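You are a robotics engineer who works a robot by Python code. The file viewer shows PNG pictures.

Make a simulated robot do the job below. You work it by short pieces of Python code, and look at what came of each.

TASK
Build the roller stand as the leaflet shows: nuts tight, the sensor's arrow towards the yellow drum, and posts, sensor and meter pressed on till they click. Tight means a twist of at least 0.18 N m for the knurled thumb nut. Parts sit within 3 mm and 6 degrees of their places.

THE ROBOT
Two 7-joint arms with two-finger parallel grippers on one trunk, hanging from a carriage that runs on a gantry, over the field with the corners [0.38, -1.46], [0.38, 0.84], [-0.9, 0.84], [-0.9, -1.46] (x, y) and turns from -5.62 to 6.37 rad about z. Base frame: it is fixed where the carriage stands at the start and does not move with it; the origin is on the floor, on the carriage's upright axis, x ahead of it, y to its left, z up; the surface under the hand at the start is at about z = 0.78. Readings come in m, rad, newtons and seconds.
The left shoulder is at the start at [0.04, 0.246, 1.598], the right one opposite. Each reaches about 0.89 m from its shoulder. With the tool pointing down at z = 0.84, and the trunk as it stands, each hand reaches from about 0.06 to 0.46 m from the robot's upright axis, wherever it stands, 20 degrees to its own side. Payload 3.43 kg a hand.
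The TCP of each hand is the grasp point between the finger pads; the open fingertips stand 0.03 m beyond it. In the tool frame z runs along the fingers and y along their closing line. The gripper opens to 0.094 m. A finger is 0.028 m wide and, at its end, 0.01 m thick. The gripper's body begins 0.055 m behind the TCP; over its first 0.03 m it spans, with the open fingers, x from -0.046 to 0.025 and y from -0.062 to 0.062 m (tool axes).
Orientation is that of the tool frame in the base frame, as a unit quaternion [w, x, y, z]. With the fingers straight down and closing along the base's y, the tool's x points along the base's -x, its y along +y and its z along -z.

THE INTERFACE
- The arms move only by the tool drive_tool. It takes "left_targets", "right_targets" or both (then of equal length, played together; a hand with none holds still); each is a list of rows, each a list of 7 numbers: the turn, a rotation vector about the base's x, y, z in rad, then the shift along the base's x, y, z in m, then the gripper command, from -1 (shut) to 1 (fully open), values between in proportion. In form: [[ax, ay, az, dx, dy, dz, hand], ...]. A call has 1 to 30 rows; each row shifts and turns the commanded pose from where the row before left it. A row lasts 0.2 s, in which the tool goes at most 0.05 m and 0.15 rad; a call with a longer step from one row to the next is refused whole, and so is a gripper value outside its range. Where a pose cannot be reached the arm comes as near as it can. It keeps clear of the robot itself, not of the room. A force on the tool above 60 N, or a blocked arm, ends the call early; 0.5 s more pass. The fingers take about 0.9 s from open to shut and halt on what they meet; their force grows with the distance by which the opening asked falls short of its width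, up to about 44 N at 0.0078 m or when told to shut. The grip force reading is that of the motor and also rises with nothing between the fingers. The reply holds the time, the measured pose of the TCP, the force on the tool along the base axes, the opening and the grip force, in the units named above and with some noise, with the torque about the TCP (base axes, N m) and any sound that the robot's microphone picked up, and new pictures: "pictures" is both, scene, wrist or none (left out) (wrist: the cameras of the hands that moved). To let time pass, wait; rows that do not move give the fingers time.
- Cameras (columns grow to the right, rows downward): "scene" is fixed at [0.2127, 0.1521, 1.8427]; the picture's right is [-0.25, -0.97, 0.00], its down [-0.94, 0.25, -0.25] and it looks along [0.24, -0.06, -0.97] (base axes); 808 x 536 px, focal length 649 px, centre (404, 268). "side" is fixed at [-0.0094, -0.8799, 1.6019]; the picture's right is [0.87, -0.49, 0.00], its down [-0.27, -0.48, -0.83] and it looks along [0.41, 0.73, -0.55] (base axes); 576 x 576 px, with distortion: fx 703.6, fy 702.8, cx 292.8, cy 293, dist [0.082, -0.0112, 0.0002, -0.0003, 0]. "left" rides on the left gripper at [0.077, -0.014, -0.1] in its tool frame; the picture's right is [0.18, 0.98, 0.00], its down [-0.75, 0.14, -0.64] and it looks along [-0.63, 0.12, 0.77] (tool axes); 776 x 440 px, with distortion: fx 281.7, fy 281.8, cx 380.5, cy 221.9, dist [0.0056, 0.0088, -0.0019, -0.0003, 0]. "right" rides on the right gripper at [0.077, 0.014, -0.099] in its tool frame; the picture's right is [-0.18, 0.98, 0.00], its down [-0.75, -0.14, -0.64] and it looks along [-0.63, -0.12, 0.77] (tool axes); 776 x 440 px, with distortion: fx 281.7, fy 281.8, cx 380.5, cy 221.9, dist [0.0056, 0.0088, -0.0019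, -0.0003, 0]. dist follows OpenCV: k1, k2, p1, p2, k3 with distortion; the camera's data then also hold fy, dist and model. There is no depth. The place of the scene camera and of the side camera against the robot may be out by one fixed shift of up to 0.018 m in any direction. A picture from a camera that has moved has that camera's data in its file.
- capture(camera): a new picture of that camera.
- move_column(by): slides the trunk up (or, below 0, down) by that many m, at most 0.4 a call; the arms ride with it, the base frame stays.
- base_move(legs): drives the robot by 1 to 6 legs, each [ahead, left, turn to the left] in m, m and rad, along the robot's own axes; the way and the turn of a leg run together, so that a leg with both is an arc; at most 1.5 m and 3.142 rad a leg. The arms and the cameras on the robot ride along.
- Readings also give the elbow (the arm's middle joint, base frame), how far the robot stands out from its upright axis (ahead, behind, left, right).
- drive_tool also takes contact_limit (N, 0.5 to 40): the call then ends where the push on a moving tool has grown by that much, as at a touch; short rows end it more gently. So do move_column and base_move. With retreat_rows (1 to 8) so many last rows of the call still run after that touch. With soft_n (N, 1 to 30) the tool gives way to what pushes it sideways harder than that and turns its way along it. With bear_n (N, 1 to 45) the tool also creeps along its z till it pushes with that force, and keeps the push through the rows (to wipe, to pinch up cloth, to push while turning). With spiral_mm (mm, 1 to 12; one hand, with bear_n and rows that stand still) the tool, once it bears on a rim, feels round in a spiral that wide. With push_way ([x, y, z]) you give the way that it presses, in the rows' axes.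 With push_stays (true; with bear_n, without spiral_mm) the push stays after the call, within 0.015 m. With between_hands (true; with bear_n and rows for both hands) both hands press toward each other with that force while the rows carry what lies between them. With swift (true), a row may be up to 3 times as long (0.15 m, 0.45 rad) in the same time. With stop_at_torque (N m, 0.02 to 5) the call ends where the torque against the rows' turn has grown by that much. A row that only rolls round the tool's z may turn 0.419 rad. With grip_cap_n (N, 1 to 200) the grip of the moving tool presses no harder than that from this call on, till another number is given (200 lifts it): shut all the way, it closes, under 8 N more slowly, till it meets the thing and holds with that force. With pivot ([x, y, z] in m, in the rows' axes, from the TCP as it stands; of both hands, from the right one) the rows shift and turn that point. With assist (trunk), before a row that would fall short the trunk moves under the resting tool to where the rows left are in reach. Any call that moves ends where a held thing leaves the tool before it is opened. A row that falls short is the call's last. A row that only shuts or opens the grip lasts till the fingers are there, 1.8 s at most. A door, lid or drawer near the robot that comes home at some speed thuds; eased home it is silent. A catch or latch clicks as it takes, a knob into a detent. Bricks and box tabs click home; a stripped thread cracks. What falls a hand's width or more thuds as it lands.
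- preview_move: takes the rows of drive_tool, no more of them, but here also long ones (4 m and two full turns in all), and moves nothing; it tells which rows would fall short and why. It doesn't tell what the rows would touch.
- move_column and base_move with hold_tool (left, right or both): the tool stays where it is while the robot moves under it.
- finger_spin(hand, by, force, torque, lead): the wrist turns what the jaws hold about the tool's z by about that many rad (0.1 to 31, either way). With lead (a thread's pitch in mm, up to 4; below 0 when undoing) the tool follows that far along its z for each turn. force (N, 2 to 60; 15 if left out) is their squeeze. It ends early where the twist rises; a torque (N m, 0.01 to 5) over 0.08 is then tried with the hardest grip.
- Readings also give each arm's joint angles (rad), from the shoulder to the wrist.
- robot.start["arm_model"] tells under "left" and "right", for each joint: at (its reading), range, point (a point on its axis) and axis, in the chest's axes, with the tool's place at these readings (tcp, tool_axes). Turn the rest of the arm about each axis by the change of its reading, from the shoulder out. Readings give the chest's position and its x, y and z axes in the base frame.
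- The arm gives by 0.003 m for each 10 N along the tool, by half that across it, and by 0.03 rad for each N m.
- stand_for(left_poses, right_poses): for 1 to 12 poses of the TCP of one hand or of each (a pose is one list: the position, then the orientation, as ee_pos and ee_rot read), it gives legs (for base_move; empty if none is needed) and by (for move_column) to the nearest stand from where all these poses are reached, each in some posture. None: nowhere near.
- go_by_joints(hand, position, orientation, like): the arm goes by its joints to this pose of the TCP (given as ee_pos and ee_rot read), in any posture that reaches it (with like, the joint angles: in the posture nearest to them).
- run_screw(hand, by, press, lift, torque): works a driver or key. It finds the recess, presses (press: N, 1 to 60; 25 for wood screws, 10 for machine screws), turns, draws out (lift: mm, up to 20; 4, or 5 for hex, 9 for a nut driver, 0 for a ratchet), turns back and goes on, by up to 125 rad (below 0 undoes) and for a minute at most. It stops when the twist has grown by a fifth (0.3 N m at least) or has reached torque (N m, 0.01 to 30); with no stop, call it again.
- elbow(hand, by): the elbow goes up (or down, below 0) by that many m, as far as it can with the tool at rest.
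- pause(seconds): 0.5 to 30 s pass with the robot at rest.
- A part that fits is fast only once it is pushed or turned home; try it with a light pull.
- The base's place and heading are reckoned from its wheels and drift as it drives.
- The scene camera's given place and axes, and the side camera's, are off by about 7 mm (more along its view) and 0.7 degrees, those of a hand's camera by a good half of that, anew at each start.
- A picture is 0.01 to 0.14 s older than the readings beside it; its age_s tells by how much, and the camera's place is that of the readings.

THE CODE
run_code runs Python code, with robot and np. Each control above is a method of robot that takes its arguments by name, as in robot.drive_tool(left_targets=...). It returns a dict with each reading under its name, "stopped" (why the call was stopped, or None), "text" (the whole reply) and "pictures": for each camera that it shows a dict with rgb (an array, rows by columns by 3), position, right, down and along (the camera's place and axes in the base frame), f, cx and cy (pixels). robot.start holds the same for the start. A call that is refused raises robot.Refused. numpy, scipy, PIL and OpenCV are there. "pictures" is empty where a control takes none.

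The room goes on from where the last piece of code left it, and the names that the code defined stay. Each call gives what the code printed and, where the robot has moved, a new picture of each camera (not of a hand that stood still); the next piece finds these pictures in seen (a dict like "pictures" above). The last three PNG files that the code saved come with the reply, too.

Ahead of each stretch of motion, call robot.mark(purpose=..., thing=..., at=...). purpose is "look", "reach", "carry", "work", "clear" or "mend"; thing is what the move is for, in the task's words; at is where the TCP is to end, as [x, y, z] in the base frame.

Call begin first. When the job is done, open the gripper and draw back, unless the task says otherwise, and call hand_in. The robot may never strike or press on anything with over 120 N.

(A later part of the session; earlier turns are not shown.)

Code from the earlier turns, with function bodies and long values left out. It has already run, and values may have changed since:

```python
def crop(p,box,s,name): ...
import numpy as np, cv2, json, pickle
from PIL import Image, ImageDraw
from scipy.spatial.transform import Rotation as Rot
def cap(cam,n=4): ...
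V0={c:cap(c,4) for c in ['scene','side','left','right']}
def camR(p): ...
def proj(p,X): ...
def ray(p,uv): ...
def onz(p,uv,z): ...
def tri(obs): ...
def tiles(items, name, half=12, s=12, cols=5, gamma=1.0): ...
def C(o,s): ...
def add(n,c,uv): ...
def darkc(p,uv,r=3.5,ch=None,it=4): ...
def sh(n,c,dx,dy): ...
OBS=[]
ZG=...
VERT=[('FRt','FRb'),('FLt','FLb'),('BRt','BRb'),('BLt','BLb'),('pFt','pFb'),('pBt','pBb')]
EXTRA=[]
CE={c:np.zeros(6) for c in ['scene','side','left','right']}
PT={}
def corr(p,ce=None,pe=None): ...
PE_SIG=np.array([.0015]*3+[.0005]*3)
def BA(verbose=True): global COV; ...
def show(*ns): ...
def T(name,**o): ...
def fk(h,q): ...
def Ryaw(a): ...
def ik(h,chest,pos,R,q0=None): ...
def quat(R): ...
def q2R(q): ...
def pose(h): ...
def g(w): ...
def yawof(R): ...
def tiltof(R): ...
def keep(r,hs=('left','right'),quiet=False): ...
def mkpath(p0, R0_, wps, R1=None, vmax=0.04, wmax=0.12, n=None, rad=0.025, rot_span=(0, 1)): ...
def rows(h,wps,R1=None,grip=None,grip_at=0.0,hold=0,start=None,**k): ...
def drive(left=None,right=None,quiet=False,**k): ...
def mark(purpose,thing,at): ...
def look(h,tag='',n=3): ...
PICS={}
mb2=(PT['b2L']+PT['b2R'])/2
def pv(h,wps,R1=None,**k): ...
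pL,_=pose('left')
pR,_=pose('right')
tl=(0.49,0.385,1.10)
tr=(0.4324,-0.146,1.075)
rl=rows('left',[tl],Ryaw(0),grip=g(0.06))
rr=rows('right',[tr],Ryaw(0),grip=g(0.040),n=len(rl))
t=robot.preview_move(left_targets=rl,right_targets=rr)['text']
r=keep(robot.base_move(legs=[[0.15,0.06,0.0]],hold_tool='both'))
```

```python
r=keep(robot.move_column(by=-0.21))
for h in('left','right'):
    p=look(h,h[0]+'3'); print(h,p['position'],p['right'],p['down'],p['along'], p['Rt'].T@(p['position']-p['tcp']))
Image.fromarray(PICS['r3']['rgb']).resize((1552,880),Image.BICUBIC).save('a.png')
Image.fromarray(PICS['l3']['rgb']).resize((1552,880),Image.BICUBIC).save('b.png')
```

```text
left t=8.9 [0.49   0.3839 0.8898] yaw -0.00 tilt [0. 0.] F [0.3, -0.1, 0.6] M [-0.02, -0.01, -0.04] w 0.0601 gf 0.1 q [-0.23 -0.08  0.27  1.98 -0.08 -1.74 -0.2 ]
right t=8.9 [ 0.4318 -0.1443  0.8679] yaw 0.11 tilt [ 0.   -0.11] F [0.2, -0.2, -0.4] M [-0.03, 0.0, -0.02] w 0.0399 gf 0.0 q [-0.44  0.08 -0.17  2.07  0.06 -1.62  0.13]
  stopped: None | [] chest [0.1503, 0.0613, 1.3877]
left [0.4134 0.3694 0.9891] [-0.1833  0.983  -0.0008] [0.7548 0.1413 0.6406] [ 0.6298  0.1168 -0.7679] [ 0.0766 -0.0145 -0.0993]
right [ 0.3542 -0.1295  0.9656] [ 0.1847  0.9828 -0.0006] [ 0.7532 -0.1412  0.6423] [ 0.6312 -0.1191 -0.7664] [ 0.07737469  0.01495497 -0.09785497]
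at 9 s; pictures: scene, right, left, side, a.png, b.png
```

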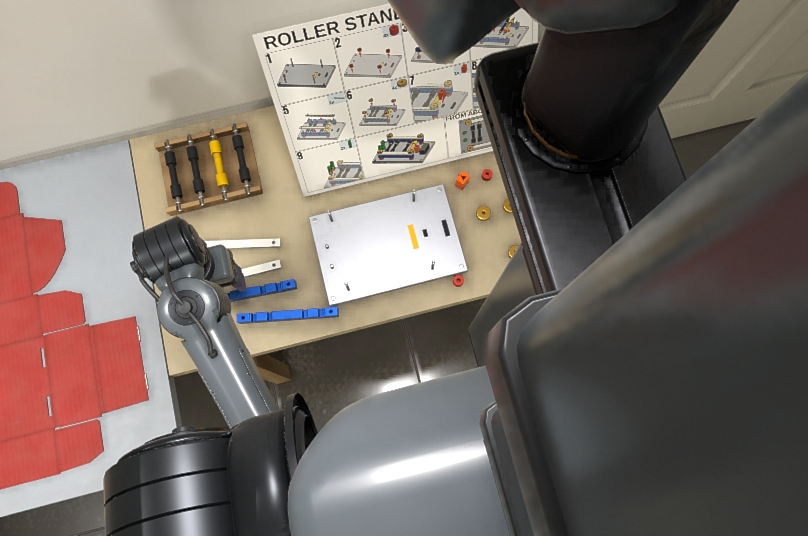

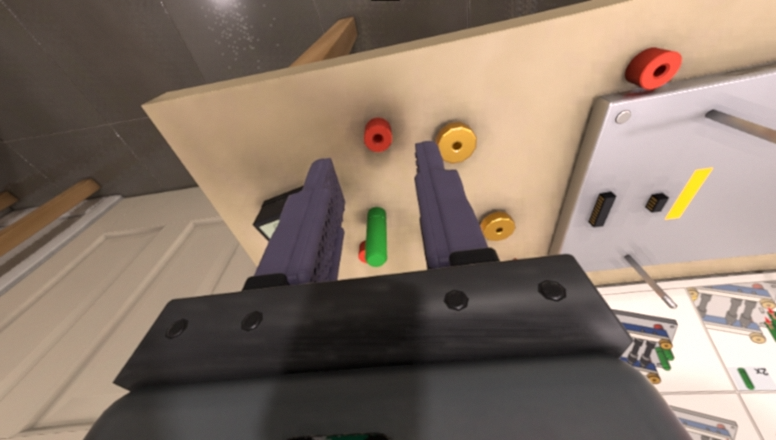

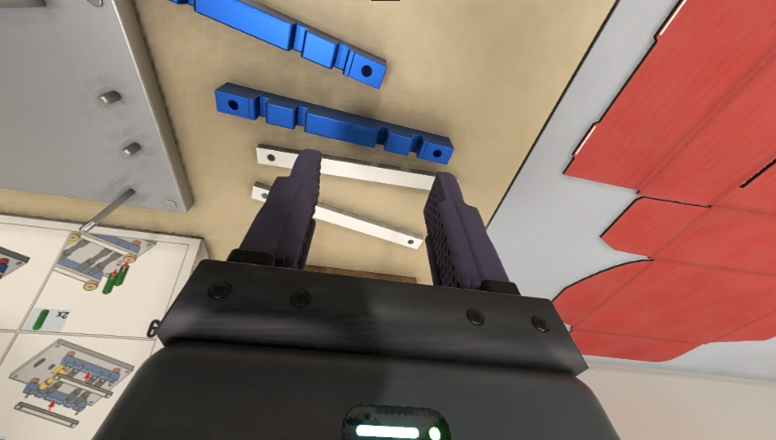

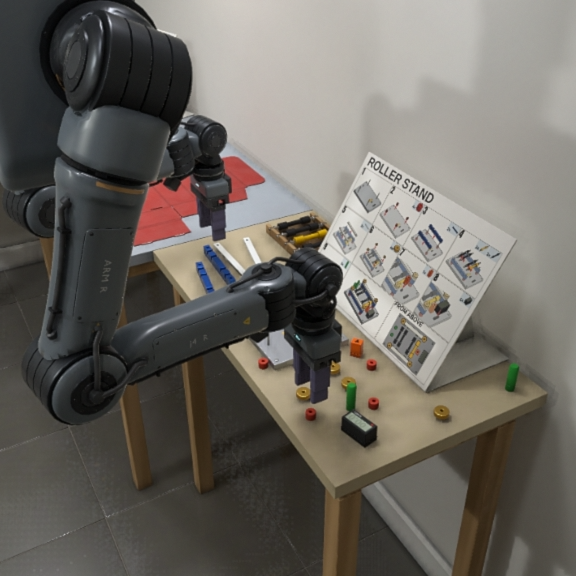

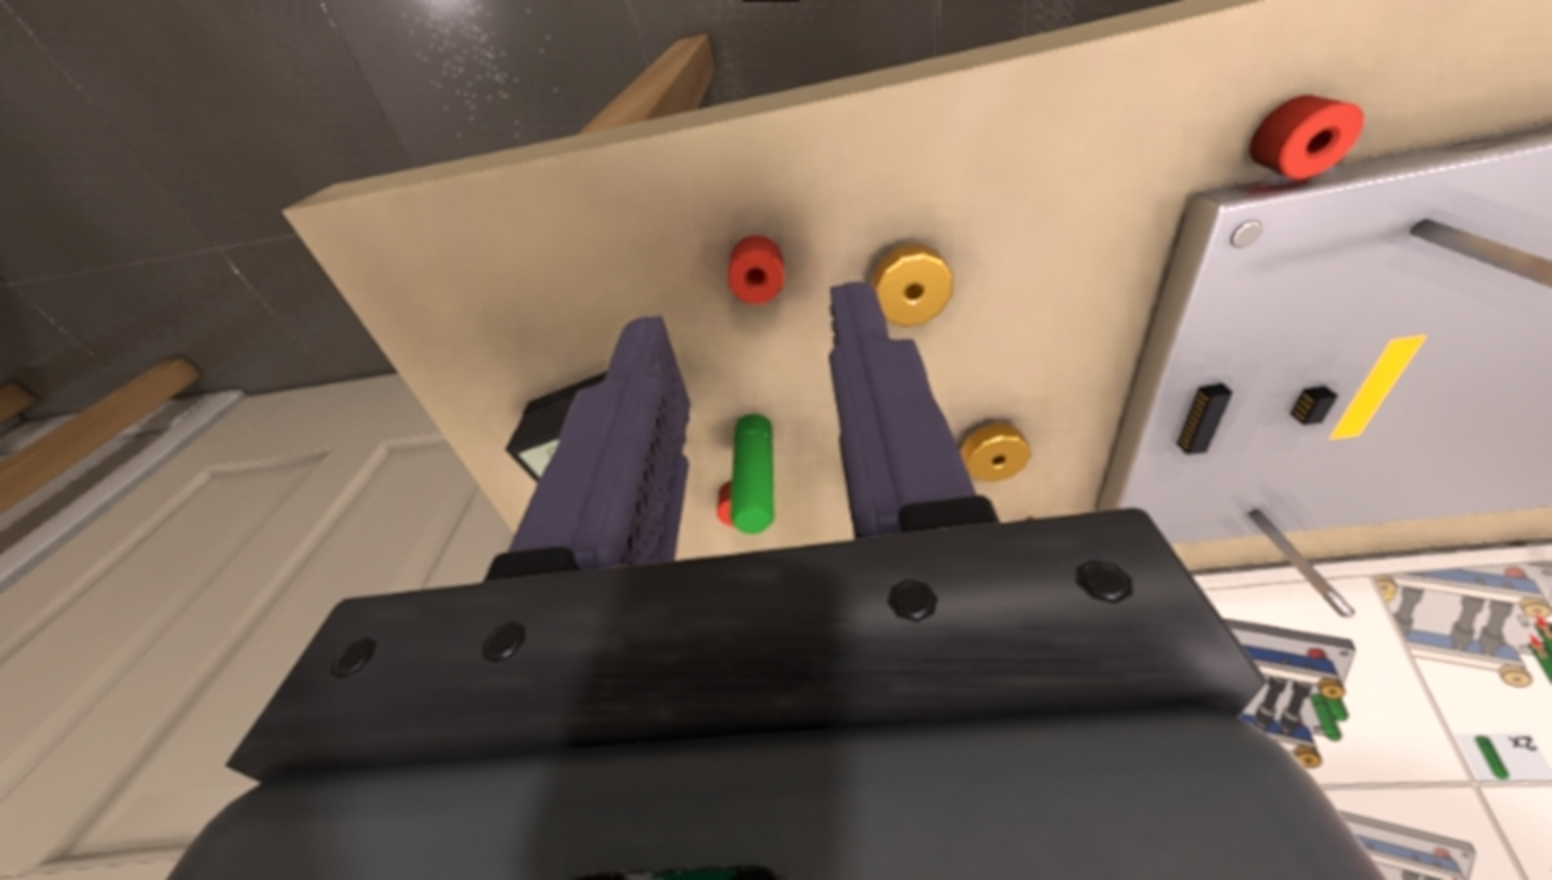

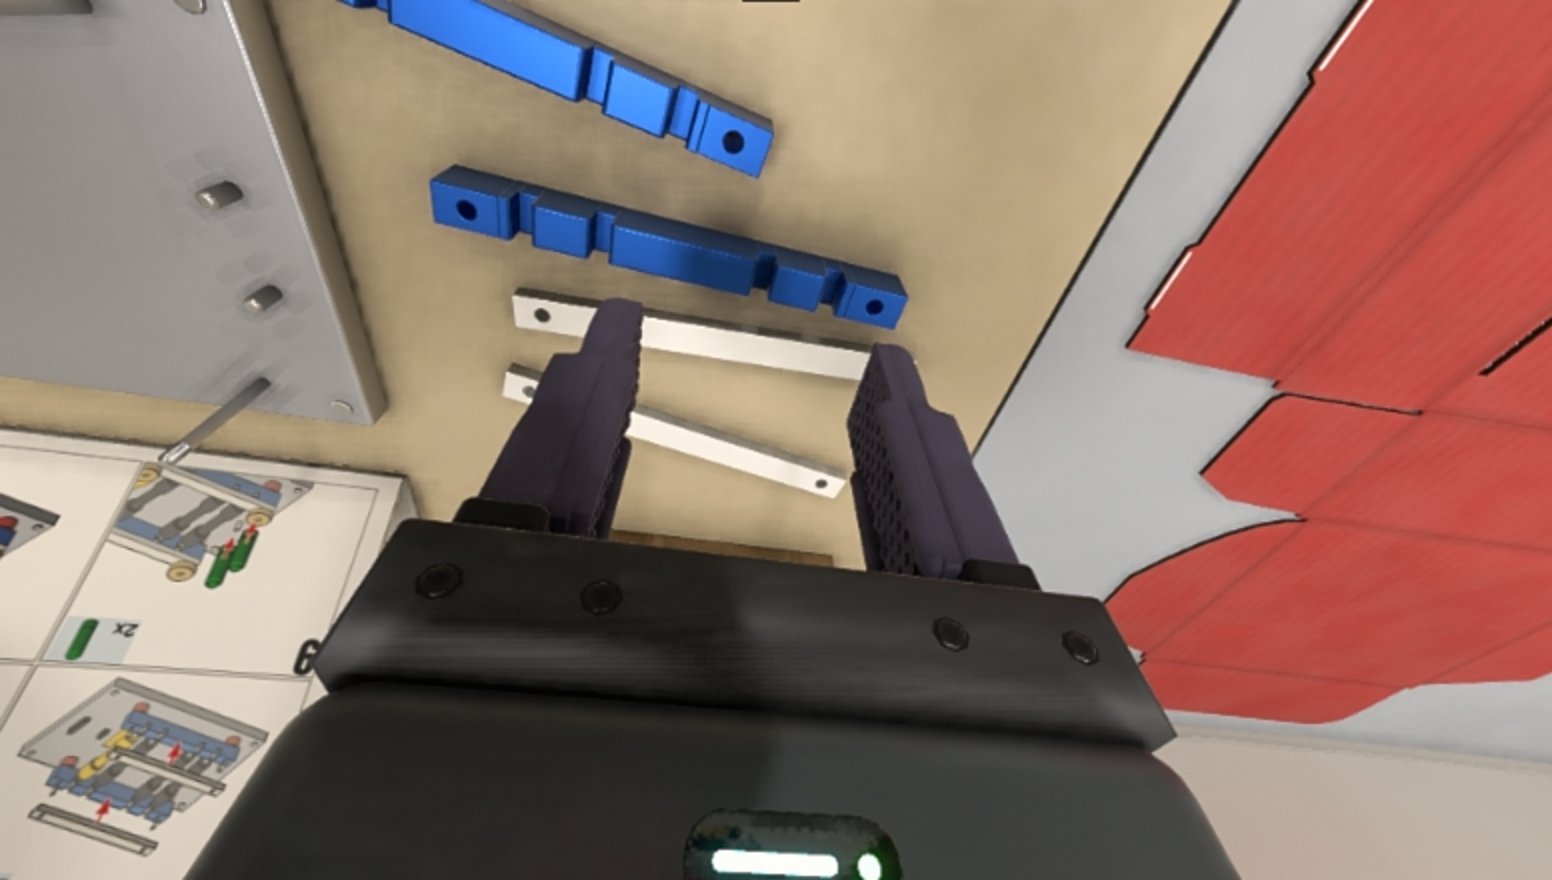

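```python
V0['left']['tag']='l0'; V0['right']['tag']='r0'; PICS['l0']=V0['left']; PICS['r0']=V0['right']; PICS['sc0']=V0['scene']; PICS['sd0']=V0['side']
OLD={'l0','r0','l1','r1'}; EP=np.zeros(3)
def corr(p,ce=None,pe=None,ep=None):
    ce=CE[p['cam']] if ce is None else ce
    if pe is None: pe=p.get('pe')
    ep=EP if ep is None else ep
    if '_R' not in p: p['_R']=camR(p)
    R=p['_R']; q={k:p[k] for k in p if k in('f','fy','cx','cy','dist','rgb','cam')}
    pos=p['position']+R.T@ce[3:]; R2=Rot.from_rotvec(ce[:3]).as_matrix()@R
    if pe is not None:
        R2=Rot.from_rotvec(pe[:3]).as_matrix()@R2; pos=pos+pe[3:]
    if p.get('tag') in OLD:
        Z=Rot.from_euler('z',ep[2]).as_matrix(); o=np.array([0.15,0.06,0]); pos=Z@(pos-o)+o+[ep[0],ep[1],0]; R2=R2@Z.T
    q['position']=pos; q['right'],q['down'],q['along']=R2; return q
from scipy.sparse import lil_matrix
def BA(verbose=True,only=None):
    global COV,EP
    names=sorted({o[1] for o in OBS}); cams=list(CE); ni={n:i for i,n in enumerate(names)}
    pics=[]
    for o in OBS:
        if not any(o[0] is q for q in pics): pics.append(o[0])
    hp=[p for p in pics if p['cam'] in('left','right')]
    for n in names:
        if n not in PT:
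            ob=[(corr(o[0]),o[2]) for o in OBS if o[1]==n]
            PT[n]=tri(ob)[0] if len(ob)>1 else onz(*ob[0],0.8)
    grp=[(p,[ni[o[1]] for o in OBS if o[0] is p],np.array([o[2] for o in OBS if o[0] is p]),np.array([o[3] for o in OBS if o[0] is p]),next((i for i,q in enumerate(hp) if q is p),None)) for p in pics]
    x0=np.concatenate([CE[c] for c in cams]+[EP]+[p.get('pe',np.zeros(6)) for p in hp]+[PT[n] for n in names])
    sig={'scene':[.009]*3+[.010,.010,.013],'side':[.009]*3+[.010,.010,.013],'left':[.005]*3+[.0025,.0025,.004],'right':[.005]*3+[.0025,.0025,.004]}
    o1=27+6*len(hp)
    def un(x): return {c:x[6*i:6*i+6] for i,c in enumerate(cams)},x[24:27],x[27:o1].reshape(-1,6),x[o1:].reshape(-1,3)
    def rp(x,G):
        ce,ep,pe,X=un(x); p,ix,uv,sg,k=G
        return (proj(corr(p,ce[p['cam']],pe[k] if k is not None else None,ep),X[ix])-uv)
    def rest(x):
        ce,ep,pe,X=un(x); D=dict(zip(names,X)); D['_ce']=ce; out=[]
        for c in cams: out.append(ce[c]/sig[c])
        out.append(ep/[.005,.005,.01]); out.append((pe/PE_SIG).ravel())
        for g_ in ZG:
            z=np.array([D[n][2] for n in g_ if n in D])
            if len(z): out.append((z-z.mean())/1e-4)
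        for a,b in VERT:
            if a in D and b in D: out.append((D[a]-D[b])[:2]/1e-4)
        for f in EXTRA: out.append(np.atleast_1d(f(D)))
        return np.concatenate(out)
    def res(x): return np.concatenate([(rp(x,G)/G[3][:,None]).ravel() for G in grp]+[rest(x)])
    def jac(x):
        h=1e-6; Js=[]
        for G in grp:
            p,ix,uv,sg,k=G; e0=rp(x,G); J=np.zeros((e0.size,len(x))); c=cams.index(p['cam'])
            cols=list(range(6*c,6*c+6))+([24,25,26] if p.get('tag') in OLD else [])+(list(range(27+6*k,33+6*k)) if k is not None else [])
            for j in cols:
                y=x.copy(); y[j]+=h; J[:,j]=((rp(y,G)-e0)/h/sg[:,None]).ravel()
            for a in range(3):
                y=x.copy(); y[o1+a::3]+=h; d=(rp(y,G)-e0)/h/sg[:,None]
                for m,i in enumerate(ix): J[2*m:2*m+2,o1+3*i+a]=d[m]
            Js.append(J)
        r0=rest(x); J=np.zeros((len(r0),len(x)))
        for j in range(len(x)):
            y=x.copy(); y[j]+=h; J[:,j]=(rest(y)-r0)/h
        return np.vstack(Js+[J])
    x=x0.copy()
    for it in range(8):
        r=res(x); J=jac(x); w=1/np.sqrt(np.sqrt(1+(r/2.0)**2)) if it>0 else np.ones(len(r)); Jw=J*w[:,None]; H=Jw.T@Jw+np.eye(len(x))*1e2
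        dx=-np.linalg.solve(H,Jw.T@(r*w)); x+=dx
        if np.abs(dx).max()<2e-5 and it>1: break
    ce,ep,pe,X=un(x); EP=ep.copy()
    for c in cams: CE[c]=ce[c].copy()
    for p,e in zip(hp,pe): p['pe']=e.copy()
    for n,v in zip(names,X): PT[n]=v.copy()
    sd=np.sqrt(np.diag(np.linalg.inv(H))); sce,_,_,sX=un(sd); COV=dict(zip(names,sX))
    if verbose:
        for c in cams: print(c,(CE[c]*1000).round(1),(sce[c]*1000).round(1))
        print('EP',(EP*1000).round(1))
        for G in grp:
            p=G[0]; e=rp(x,G)
            if only is None or p.get('tag') in only: print(p['cam'],p.get('tag',''),'rms %.2f'%np.sqrt((e**2).mean()),(p.get('pe',np.zeros(0))*1000).round(1),[(names[i],v.round(1).tolist()) for i,v in zip(G[1],e) if np.hypot(*v)>0.9])
def pxmm(q,X): return q['f']*0.001/((np.array(X)-q['position'])@q['along'])
def holefit(q,X,rad,uv0=None,ch=None,bright=False):
    # fit a horizontal circle of radius rad at height X[2]: returns the pixel of its centre
    g_=q['rgb'].astype(np.float32); g_=g_.max(2) if ch is None else (ch(g_) if callable(ch) else g_[...,ch]); g_=np.ascontiguousarray(g_,np.float32)
    from scipy.ndimage import map_coordinates
    from scipy.optimize import minimize
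    th=np.linspace(0,2*np.pi,48,endpoint=False); U=np.c_[np.cos(th),np.sin(th),0*th]; s=pxmm(q,X); d=0.9/s*0.001
    def sc(v):
        Y=np.array([X[0]+v[0]*1e-3,X[1]+v[1]*1e-3,X[2]]); R_=rad+v[2]*1e-3
        a=proj(q,Y+U*(R_+d)); b=proj(q,Y+U*max(R_-d,0))
        e=map_coordinates(g_,[a[:,1]-.5,a[:,0]-.5],order=1,mode='nearest')-map_coordinates(g_,[b[:,1]-.5,b[:,0]-.5],order=1,mode='nearest')
        e=-e if bright else e
        return -np.mean(np.sign(e)*np.sqrt(np.abs(e)+4)-2*np.sign(e))+0.3*v[2]**2
    if uv0 is not None: X=onz(q,uv0,X[2]); rg=np.arange(-1.5,1.6,0.75)
    else: rg=np.arange(-4.5,4.6,0.75)
    best=min(((sc([a,b,0]),a,b) for a in rg for b in rg))
    o=minimize(sc,[best[1],best[2],0],method='Nelder-Mead',options=dict(xatol=0.01,fatol=1e-4,initial_simplex=np.array([best[1],best[2],0])+np.vstack([np.zeros(3),np.eye(3)*0.4])))
    Y=np.array([X[0]+o.x[0]*1e-3,X[1]+o.x[1]*1e-3,X[2]]); return proj(q,Y)[0],Y,rad+o.x[2]*1e-3,-o.fun
def ring(q,Y,rad,n=24):
    th=np.linspace(0,2*np.pi,n,endpoint=False); return proj(q,np.array(Y)+rad*np.c_[np.cos(th),np.sin(th),0*th])
def auto(tag,names):
    p=PICS[tag]; q=corr(p); out=[]
    for n in names:
        uv=proj(q,PT[n])[0]; ex=[]
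        if n[:2] in('sp','w1','w2','b1','b2'):
            uv,Y,r_,s_=holefit(q,PT[n],0.003); ex=ring(q,Y,r_)
        out.append((p,uv,tag+' '+n,ex))
    return out
cand=auto('r1',['spA','spC','spD','n1','n2','n3','scFR','scBR','FRb','BRb','BLb','FLb','w1R','w2R'])+auto('r2',['spA','spC','spD','n1','n2','n3','scFR','scBR','FRb','BRb','BLb','FLb','w1R','w2R'])+auto('r3',['spA','spD','n1','n3','scFR','FRb','BRb','BRt'])
tiles(cand,'a.png',half=10,s=12,cols=7)
cand2=auto('l1',['b1L','b2L','b2R','w1L','w1R','w2L','w2R','BRb','BLb','scBL'])+auto('l2',['b1L','b2L','b2R','w1L','w1R','w2L','w2R','BRb','BLb','scBL'])+auto('l3',['b1L','b2L','b2R','w1L','w2R','BLb','BLt','scBL','pFb','pBb'])
tiles(cand2,'b.png',half=10,s=12,cols=7)
cand3=auto('sc1',['b1R','scFL','scBL','FLb','BLb','cFL','cBL','pFb','pBb'])
tiles(cand3,'c.png',half=10,s=12,cols=7)
```

```text
at 9 s; pictures: a.png, b.png, c.png
```

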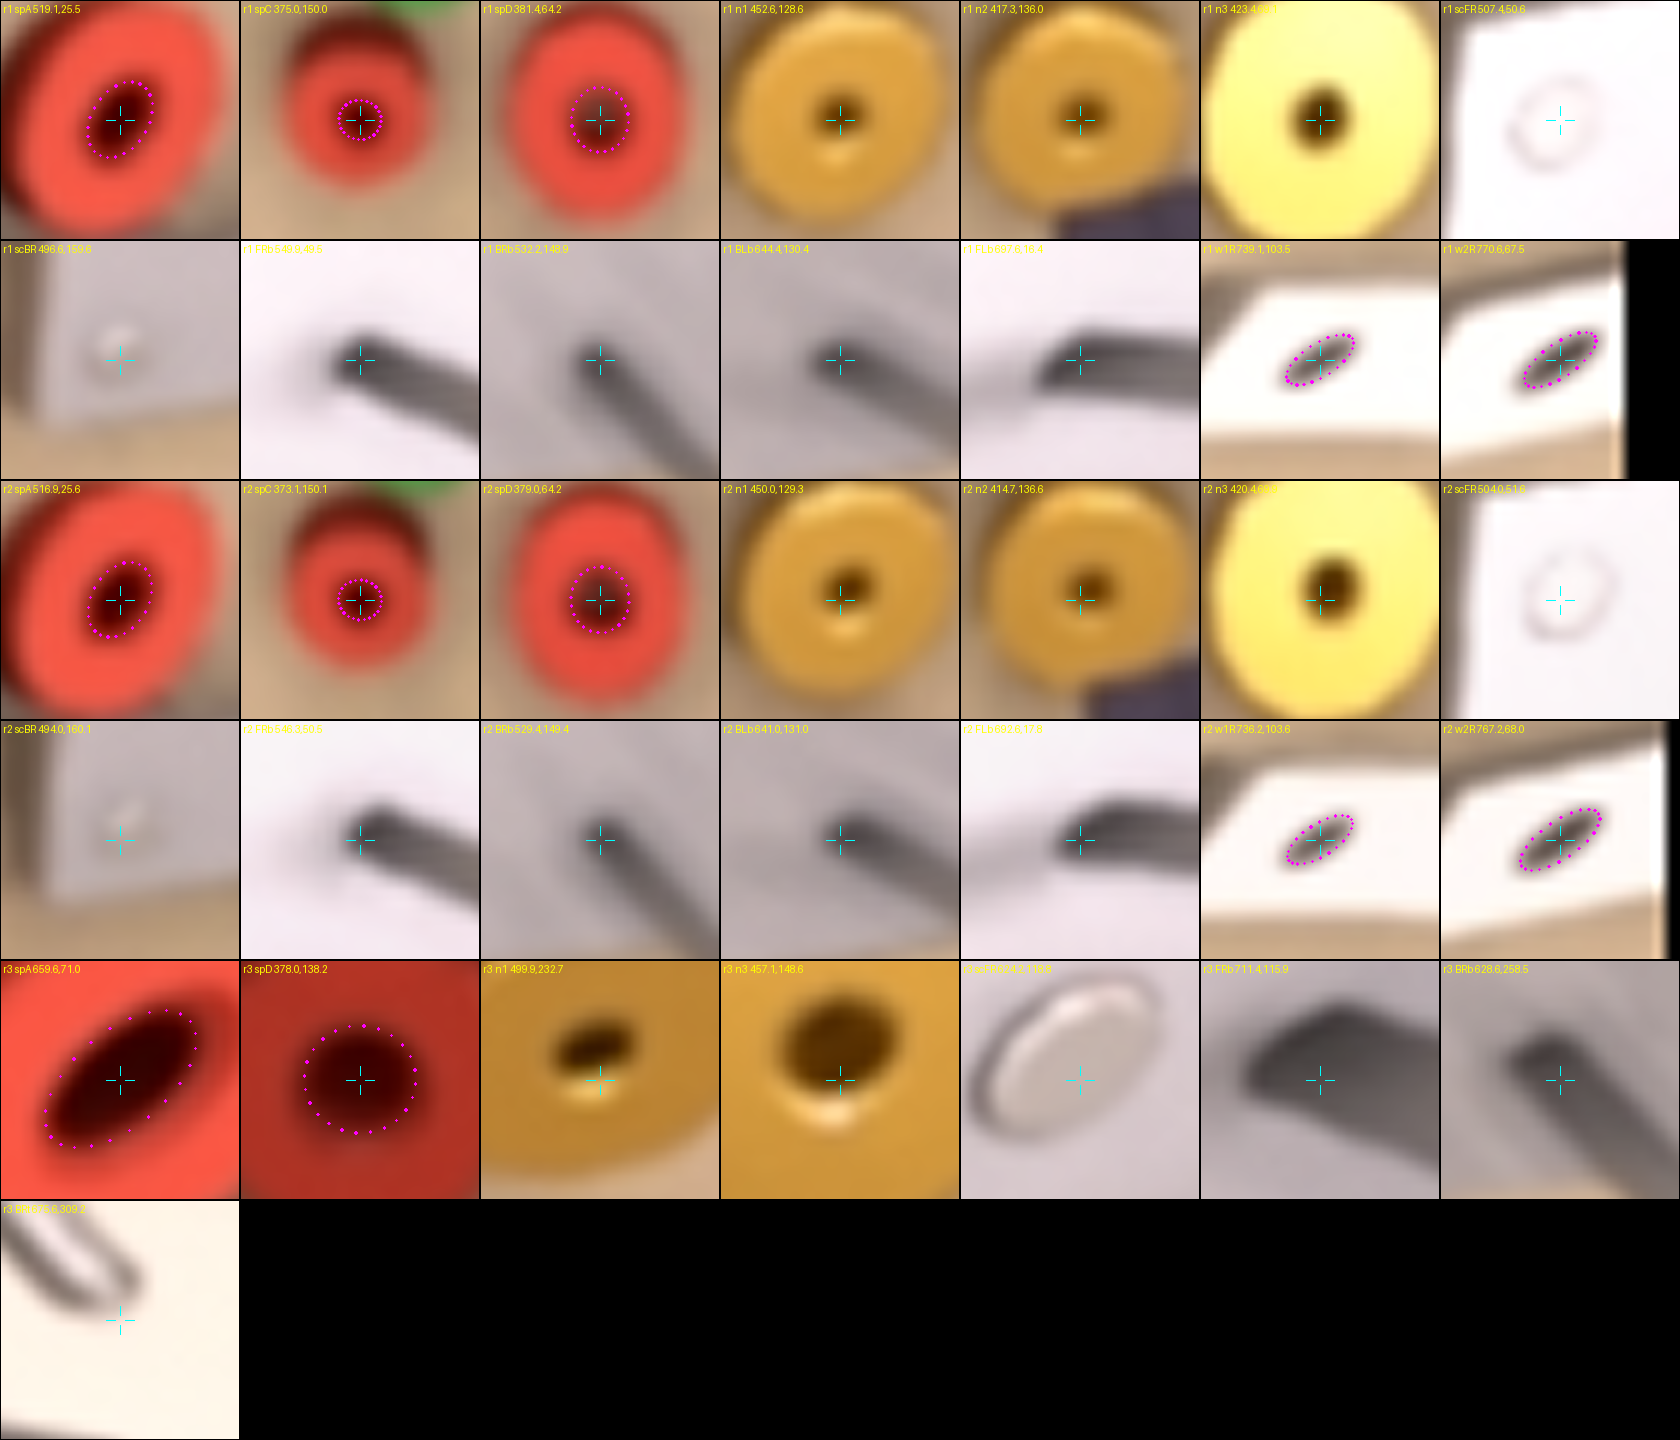

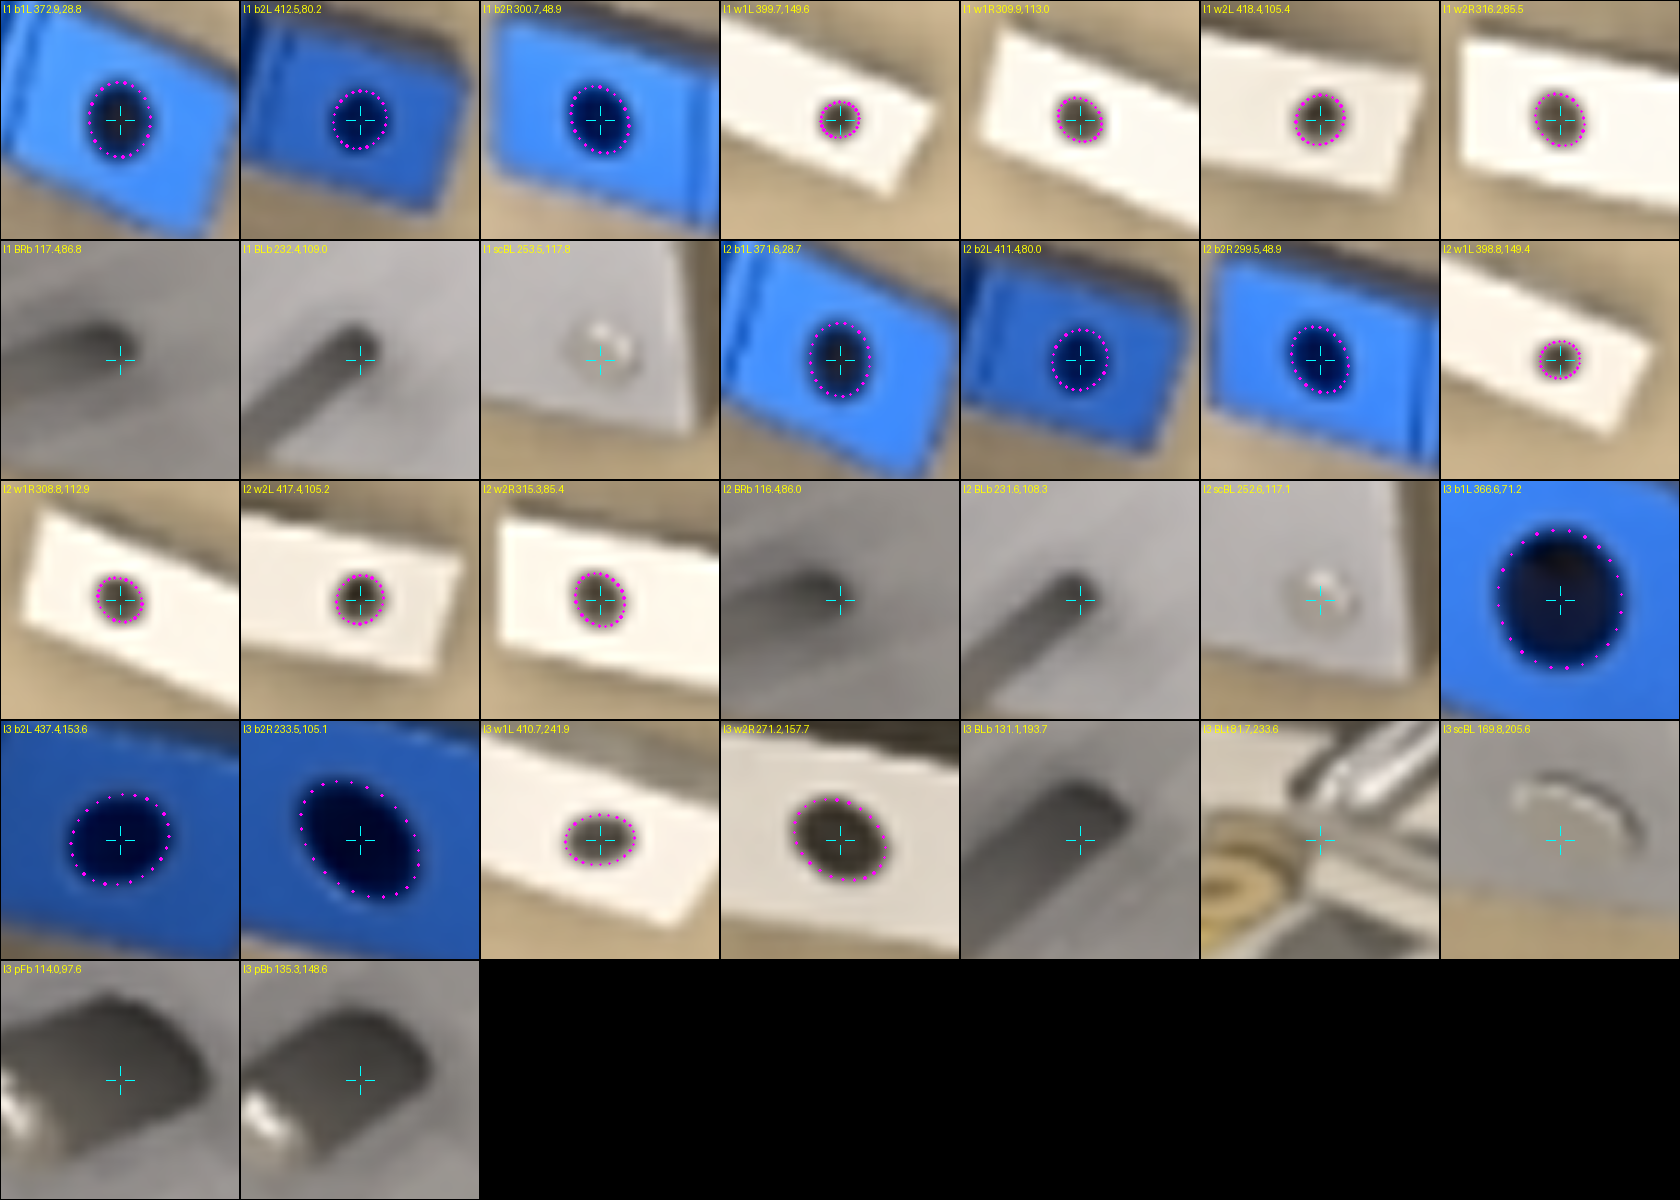

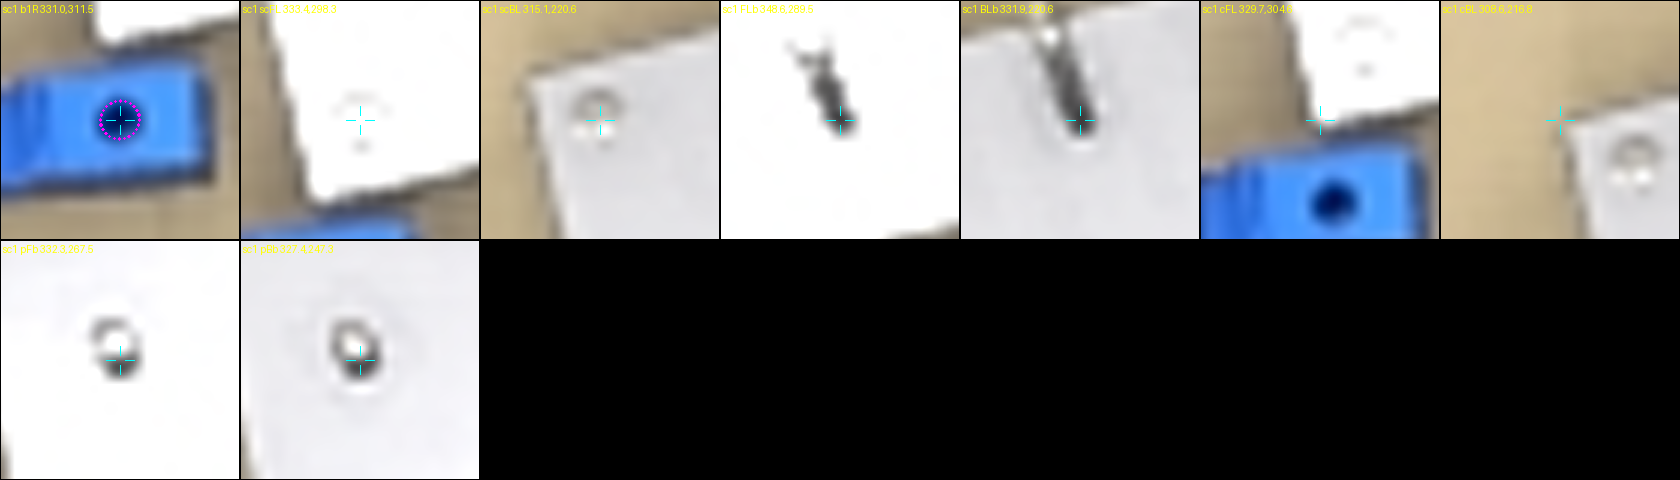

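```python
from scipy.ndimage import map_coordinates
from scipy.optimize import minimize
def samp(g_,a): return map_coordinates(g_,[a[:,1]-.5,a[:,0]-.5],order=1,mode='nearest')
def cylpts(q,X,rad,h0,h1,lean=0,n=14):
    v=q['position'][:2]-X[:2]; D=np.linalg.norm(v); a0=np.arctan2(v[1],v[0]); da_=np.arccos(min(rad/D,1)); nn=np.array([-np.sin(a0),np.cos(a0),0])
    th=np.linspace(a0-da_,a0+da_,n); arc=X+rad*np.c_[np.cos(th),np.sin(th),0*th]
    zs=np.linspace(h0,h1,n); sides=[X+np.c_[np.full(n,rad*np.cos(t)),np.full(n,rad*np.sin(t)),zs]+np.outer(zs/h1*lean,nn) for t in(a0-da_,a0+da_)]
    return arc,sides
def cylfit(q,X,rad=0.0025,h=0.03,rg=3,arcw=1.0,absd=False,h0=0.002,gfun=None):
    g_=np.ascontiguousarray(q['rgb'].astype(np.float32).mean(2) if gfun is None else gfun(q['rgb'].astype(np.float32))); X=np.array(X,float)
    def curves(v):
        Y=X+[v[0]*1e-3,v[1]*1e-3,0]; arc,sd=cylpts(q,Y,rad+v[2]*1e-3,h0,h,v[3]*1e-3); c=proj(q,Y+[0,0,h0+0.002])[0]
        out=[]
        for P in [arc]+sd:
            u=proj(q,P); t=np.gradient(u,axis=0); nrm=np.c_[t[:,1],-t[:,0]]; nrm/=np.linalg.norm(nrm,axis=1)[:,None]+1e-9
            if ((u-c)*nrm).sum()<0: nrm=-nrm
            out.append((u,nrm))
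        return out
    def sc(v):
        s=0
        for k,(u,nrm) in enumerate(curves(v)):
            e=samp(g_,u+0.8*nrm)-samp(g_,u-0.8*nrm)
            if absd: e=np.abs(e)
            s+=np.mean(np.sign(e)*(np.sqrt(np.abs(e)+4)-2))*(arcw if k==0 else 1)
        return -s+2*v[2]**2+0.3*v[3]**2
    R_=np.arange(-rg,rg+.1,0.6); best=min((sc([a,b,0,0]),a,b) for a in R_ for b in R_); x0=np.array([best[1],best[2],0,0])
    o=minimize(sc,x0,method='Nelder-Mead',options=dict(xatol=0.01,fatol=1e-4,initial_simplex=x0+np.vstack([np.zeros(4),np.eye(4)*0.3])))
    Y=X+[o.x[0]*1e-3,o.x[1]*1e-3,0]; return proj(q,Y)[0],Y,o.x,np.vstack([u for u,_ in curves(o.x)])
def addobs(tag,names,sg=None,show_=None):
    p=PICS[tag]; q=corr(p); out=[]
    for n in names:
        if n[:2] in('sp','w1','w2','b1','b2'):
            uv,Y,r_,s_=holefit(q,PT[n],0.003); ex=ring(q,Y,r_); s=0.25
        elif n in('FRb','FLb','BRb','BLb'):
            uv,Y,v,ex=cylfit(q,PT[n]); s=0.3
        elif n in('pFb','pBb'):
            uv,Y,v,ex=cylfit(q,PT[n],0.003,0.007,h0=0.0005); s=0.4
        OBS[:]=[o for o in OBS if not(o[0] is p and o[1]==n)]
        OBS.append((p,n,uv,sg or s)); out.append((p,uv,tag+' '+n,ex))
    return out
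c=[]
for t in('r1','r2'): c+=addobs(t,['spA','spC','spD','FRb','BRb','BLb','FLb','w1R','w2R'])
c+=addobs('r3',['spA','spD','FRb','BRb'])
for t in('l1','l2'): c+=addobs(t,['b1L','b2L','b2R','w1L','w1R','w2L','w2R','BRb','BLb'])
c+=addobs('l3',['b1L','b2L','b2R','w1L','w2R','BLb','pFb','pBb'])
c+=addobs('l0',['b1L','b1R','b2L','b2R','w1L','w1R','w2L','w2R','spA','spB','spC','FRb','BRb','BLb','FLb'])
c+=addobs('r0',['spB','spC','BRb'])
for p,uv,lab,ex in cand3[:5]: OBS.append((V0['scene'],lab.split()[1],uv,0.35))
def man(tag,n,uv,sg=0.5): 
    p=PICS[tag]; OBS[:]=[o for o in OBS if not(o[0] is p and o[1]==n)]; OBS.append((p,n,np.array(uv,float),sg))
man('r1','n3',(423.5,69.0)); man('r2','n3',(421.4,68.9)); man('r3','n3',(457.1,145.7)); man('r3','n1',(499.2,230.4)); man('r1','n1',(452.6,128.6)); man('r2','n1',(450.7,128.4)); man('r1','n2',(417.6,136)); man('r2','n2',(415.4,136))
man('r3','scFR',(623.4,117.0)); man('r1','scFR',(507,50.8)); man('r2','scFR',(504.7,51.1)); man('l3','scBL',(171,204.7))
EXTRA[:]=[lambda D:(D['cFR'][2]-0.7925)/0.004]
BA(); show('FRb','FLb','BRb','BLb','FRt','spA','spB','spC','spD','w1L','b1L','n1','pFb','pBb','pFt')
for a,b in [('w1L','w1R'),('w2L','w2R'),('b1L','b1R'),('b2L','b2R'),('FLb','FRb'),('BLb','BRb'),('FLb','BLb'),('FRb','BRb')]: print(a,b,np.linalg.norm(PT[a]-PT[b]).round(4))
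tiles([x for x in c if x[2][-1]=='b'],'a.png',half=15,s=8,cols=7)
```

```text
scene [ 6.   6.9  0.2  0.1  1.1 -4.9] [4.6 3.4 2.4 4.  5.1 2.8]
side [ 3.7  0.8 -0.4 -1.8  0.6 -8.9] [2.2 2.7 2.5 4.  3.4 3.8]
left [-0.9 -3.4 -3.8  0.6 -1.3 -3.8] [2.2 2.  2.1 1.8 1.8 2.5]
right [2.4 3.4 2.7 0.3 1.5 5.1] [2.  2.3 2.1 1.8 1.8 2.5]
EP [-0.4  0.4 -0.9]
scene  rms 0.15 [] []
side  rms 0.24 [] [('cBL', [-0.4, -1.1])]
left l0 rms 0.16 [-1.   0.5 -1.1 -0.3 -0.2 -0. ] []
right r0 rms 0.09 [ 0.9  0.1  0.3  0.3 -0.  -0.1] []
right r1 rms 0.09 [-0.6 -0.2 -0.  -0.2  0.1  0.1] []
right r2 rms 0.09 [ 0.   0.5  0.1 -0.1 -0.3 -0.1] []
right r3 rms 0.09 [-0.1 -0.1 -0.2  0.1  0.2  0.1] []
left l1 rms 0.05 [ 0.6 -0.1  0.8  0.2  0.1  0. ] []
left l2 rms 0.07 [-0.5 -0.4 -0.6 -0.  -0.  -0.4] []
left l3 rms 0.14 [ 0.9 -0.3  0.5  0.1  0.1  0.4] []
FRb [0.4539 0.0474 0.7922] [2.2 1.8 2.2]
FLb [0.4544 0.1914 0.7922] [2.3 1.8 2.2]
BRb [0.5778 0.0468 0.7922] [2.3 1.9 2.2]
BLb [0.5784 0.1908 0.7922] [2.3 1.9 2.2]
FRt [0.4539 0.0474 0.8419] [2.2 1.8 2.3]
spA [0.4236 0.0101 0.7915] [2.2 1.8 2.2]
spB [ 0.593  -0.0894  0.7915] [2.3 1.9 2.2]
spC [ 0.5381 -0.1753  0.7915] [2.3 1.9 2.2]
spD [ 0.4318 -0.146   0.7915] [2.3 1.8 2.2]
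w1L [0.5995 0.4368 0.7856] [2.5 2.  2.2]
b1L [0.4513 0.3693 0.7977] [2.3 1.9 2.2]
n1 [ 0.5268 -0.0639  0.7914] [2.3 1.8 2.2]
pFb [0.4982 0.2092 0.7922] [2.3 1.8 2.2]
pBb [0.5342 0.2091 0.7922] [2.3 1.9 2.2]
pFt [0.4982 0.2092 0.8037] [2.3 1.8 2.5]
w1L w1R 0.144
w2L w2R 0.1441
b1L b1R 0.1439
b2L b2R 0.144
FLb FRb 0.144
BLb BRb 0.144
FLb BLb 0.124
FRb BRb 0.124
at 9 s; pictures: a.png
```

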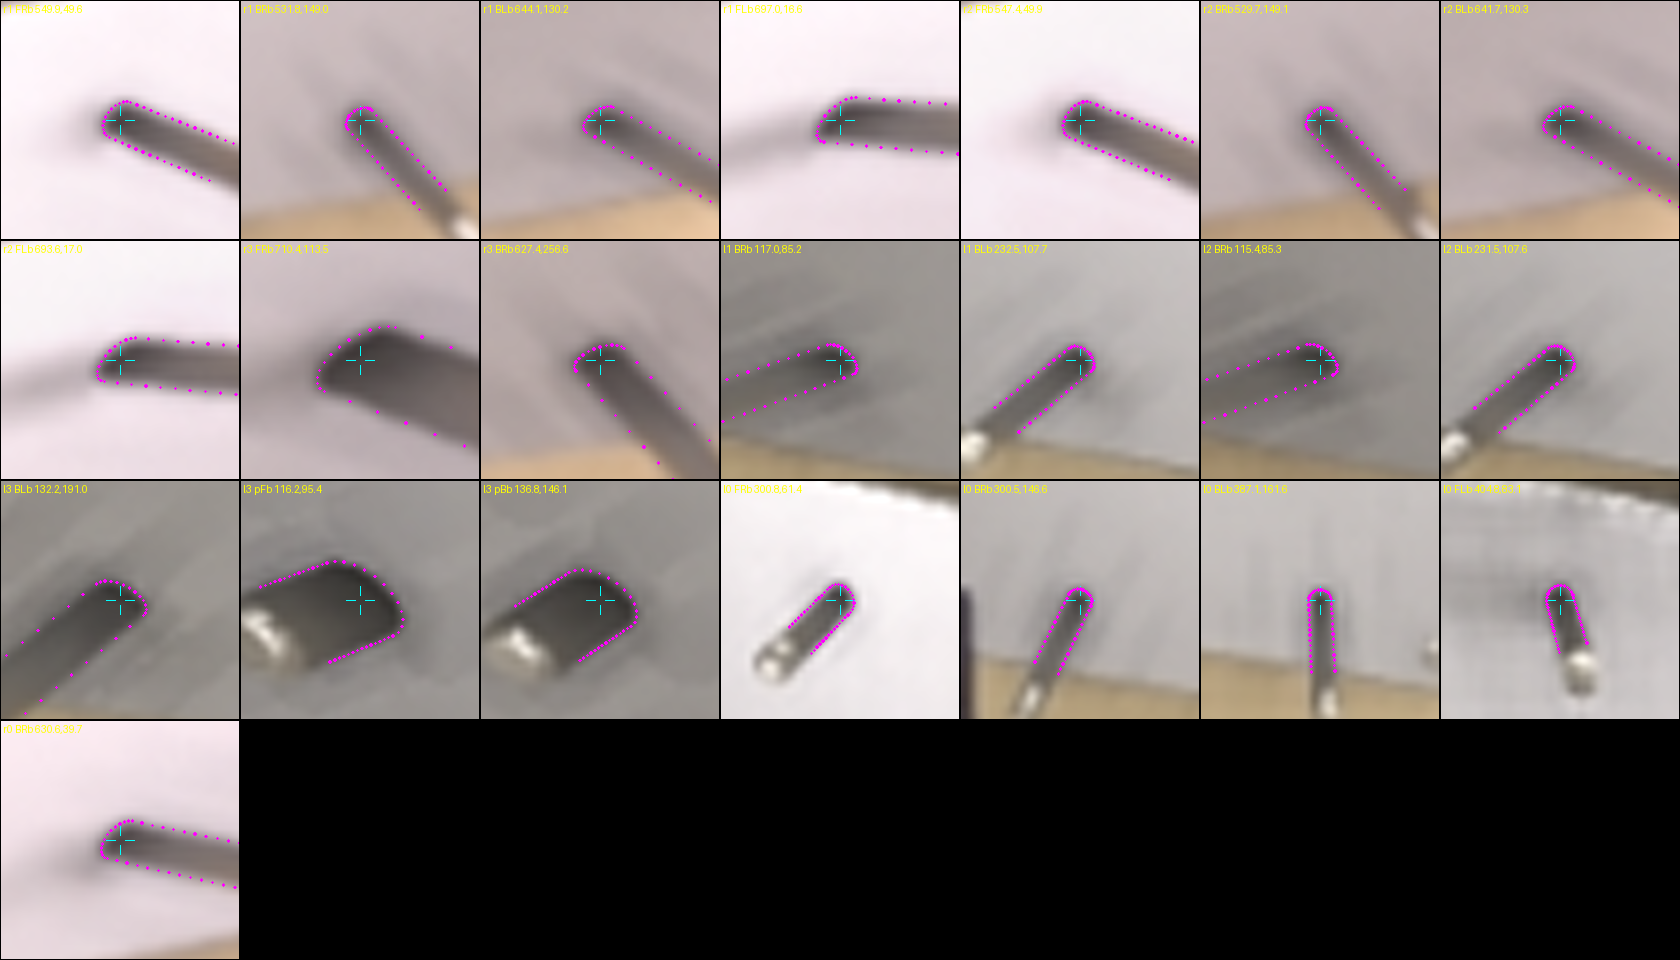

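```python
# nominal mount (mean over all pictures)
for t,h in(('l0','left'),('r0','right')):
    PICS[t]['tcp']=np.array(robot.start[h+'_ee_pos']); PICS[t]['Rt']=q2R(robot.start[h+'_ee_rot']); PICS[t]['w']=0.0938
MOUNT={}
def mount():
    for h in('left','right'):
        ps=[p for p in PICS.values() if p['cam']==h and 'tcp' in p]
        T_=np.array([p['Rt'].T@(p['position']-p['tcp']) for p in ps]); Rs=Rot.from_matrix([camR(p)@p['Rt'] for p in ps])
        MOUNT[h]=(T_.mean(0),Rs.mean().as_matrix()); print(h,len(ps),T_.mean(0).round(4),T_.std(0).round(4),(Rs*Rs.mean().inv()).as_rotvec().std(0).round(4))
mount()
def toolcam(p,ce=None):
    t,R=MOUNT[p['cam']]; q={k:p[k] for k in p if k in('f','fy','cx','cy','dist','rgb','cam')}; q['position']=t; q['right'],q['down'],q['along']=R; return corr(q,ce)
def tcp_of(p,use_pe=True):
    # tool pose behind a picture, from the picture's own camera data
    t,R=MOUNT[p['cam']]; q=corr(p,np.zeros(6),None if use_pe else np.zeros(6)); Rt=camR(q).T@R; return q['position']-Rt@t,Rt
def overlay(q,polys,box,s,name=None,gamma=1.0,col=(0,255,255)):
    rgb=q['rgb'] if gamma==1 else (255*(q['rgb']/255.)**gamma).astype(np.uint8)
    im=Image.fromarray(rgb).crop(box); im=im.resize((int(im.width*s),int(im.height*s)),Image.BICUBIC); d=ImageDraw.Draw(im)
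    for P in polys:
        u=(proj(q,P)-box[:2])*s
        if len(u)==1: d.ellipse([u[0,0]-2,u[0,1]-2,u[0,0]+2,u[0,1]+2],outline=(255,0,255))
        else: d.line([tuple(v) for v in u],fill=col)
    if name: im.save(name)
    return im
def fingers(w):
    out=[]
    for sgn in(1,-1):
        y=sgn*w/2; out.append([(0.014,y,-0.02),(0.014,y,0.03),(-0.014,y,0.03),(-0.014,y,-0.02)]); out.append([(0.014,y,0.03),(0.014,y+sgn*.01,0.03),(0.014,y+sgn*.01,0.0)])
    return out
def hcat(ims,name,vert=False):
    if vert:
        o=Image.new('RGB',(max(i.width for i in ims),sum(i.height for i in ims))); y=0
        for i in ims: o.paste(i,(0,y)); y+=i.height
    else:
        o=Image.new('RGB',(sum(i.width for i in ims),max(i.height for i in ims))); x=0
        for i in ims: o.paste(i,(x,0)); x+=i.width
    o.save(name)
hcat([overlay(toolcam(PICS[t]),fingers(PICS[t]['w']),(230,120,560,250),5,gamma=0.6) for t in('r0','r3')],'a.png',True)
hcat([overlay(toolcam(PICS[t]),fingers(PICS[t]['w']),(220,120,550,250),5,gamma=0.6) for t in('l0','l3')],'b.png',True)
sd=look('side','sd3',4); q=corr(sd); ims=[]
for t,box in(('r3',(280,340,345,415)),('l3',(180,180,245,255))):
    p_,R_=tcp_of(PICS[t]); print(t,p_.round(4),yawof(R_),tiltof(R_)); ims.append(overlay(q,[np.array(P)@R_.T+p_ for P in fingers(PICS[t]['w'])],box,12,gamma=0.6))
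hcat(ims,'c.png')
```

```text
left 4 [ 0.0766 -0.0148 -0.0993] [0.0001 0.0003 0.0009] [0.0012 0.0008 0.001 ]
right 4 [ 0.0767  0.015  -0.0982] [0.0006 0.0003 0.0004] [0.0009 0.0008 0.0008]
r3 [ 0.4311 -0.1443  0.8676] 0.0016176841174670882 [-0.00074144 -0.00118397]
l3 [0.49   0.3842 0.8902] -0.0004613246324197895 [-0.00091286  0.0006436 ]
at 9 s; pictures: a.png, b.png, c.png
```

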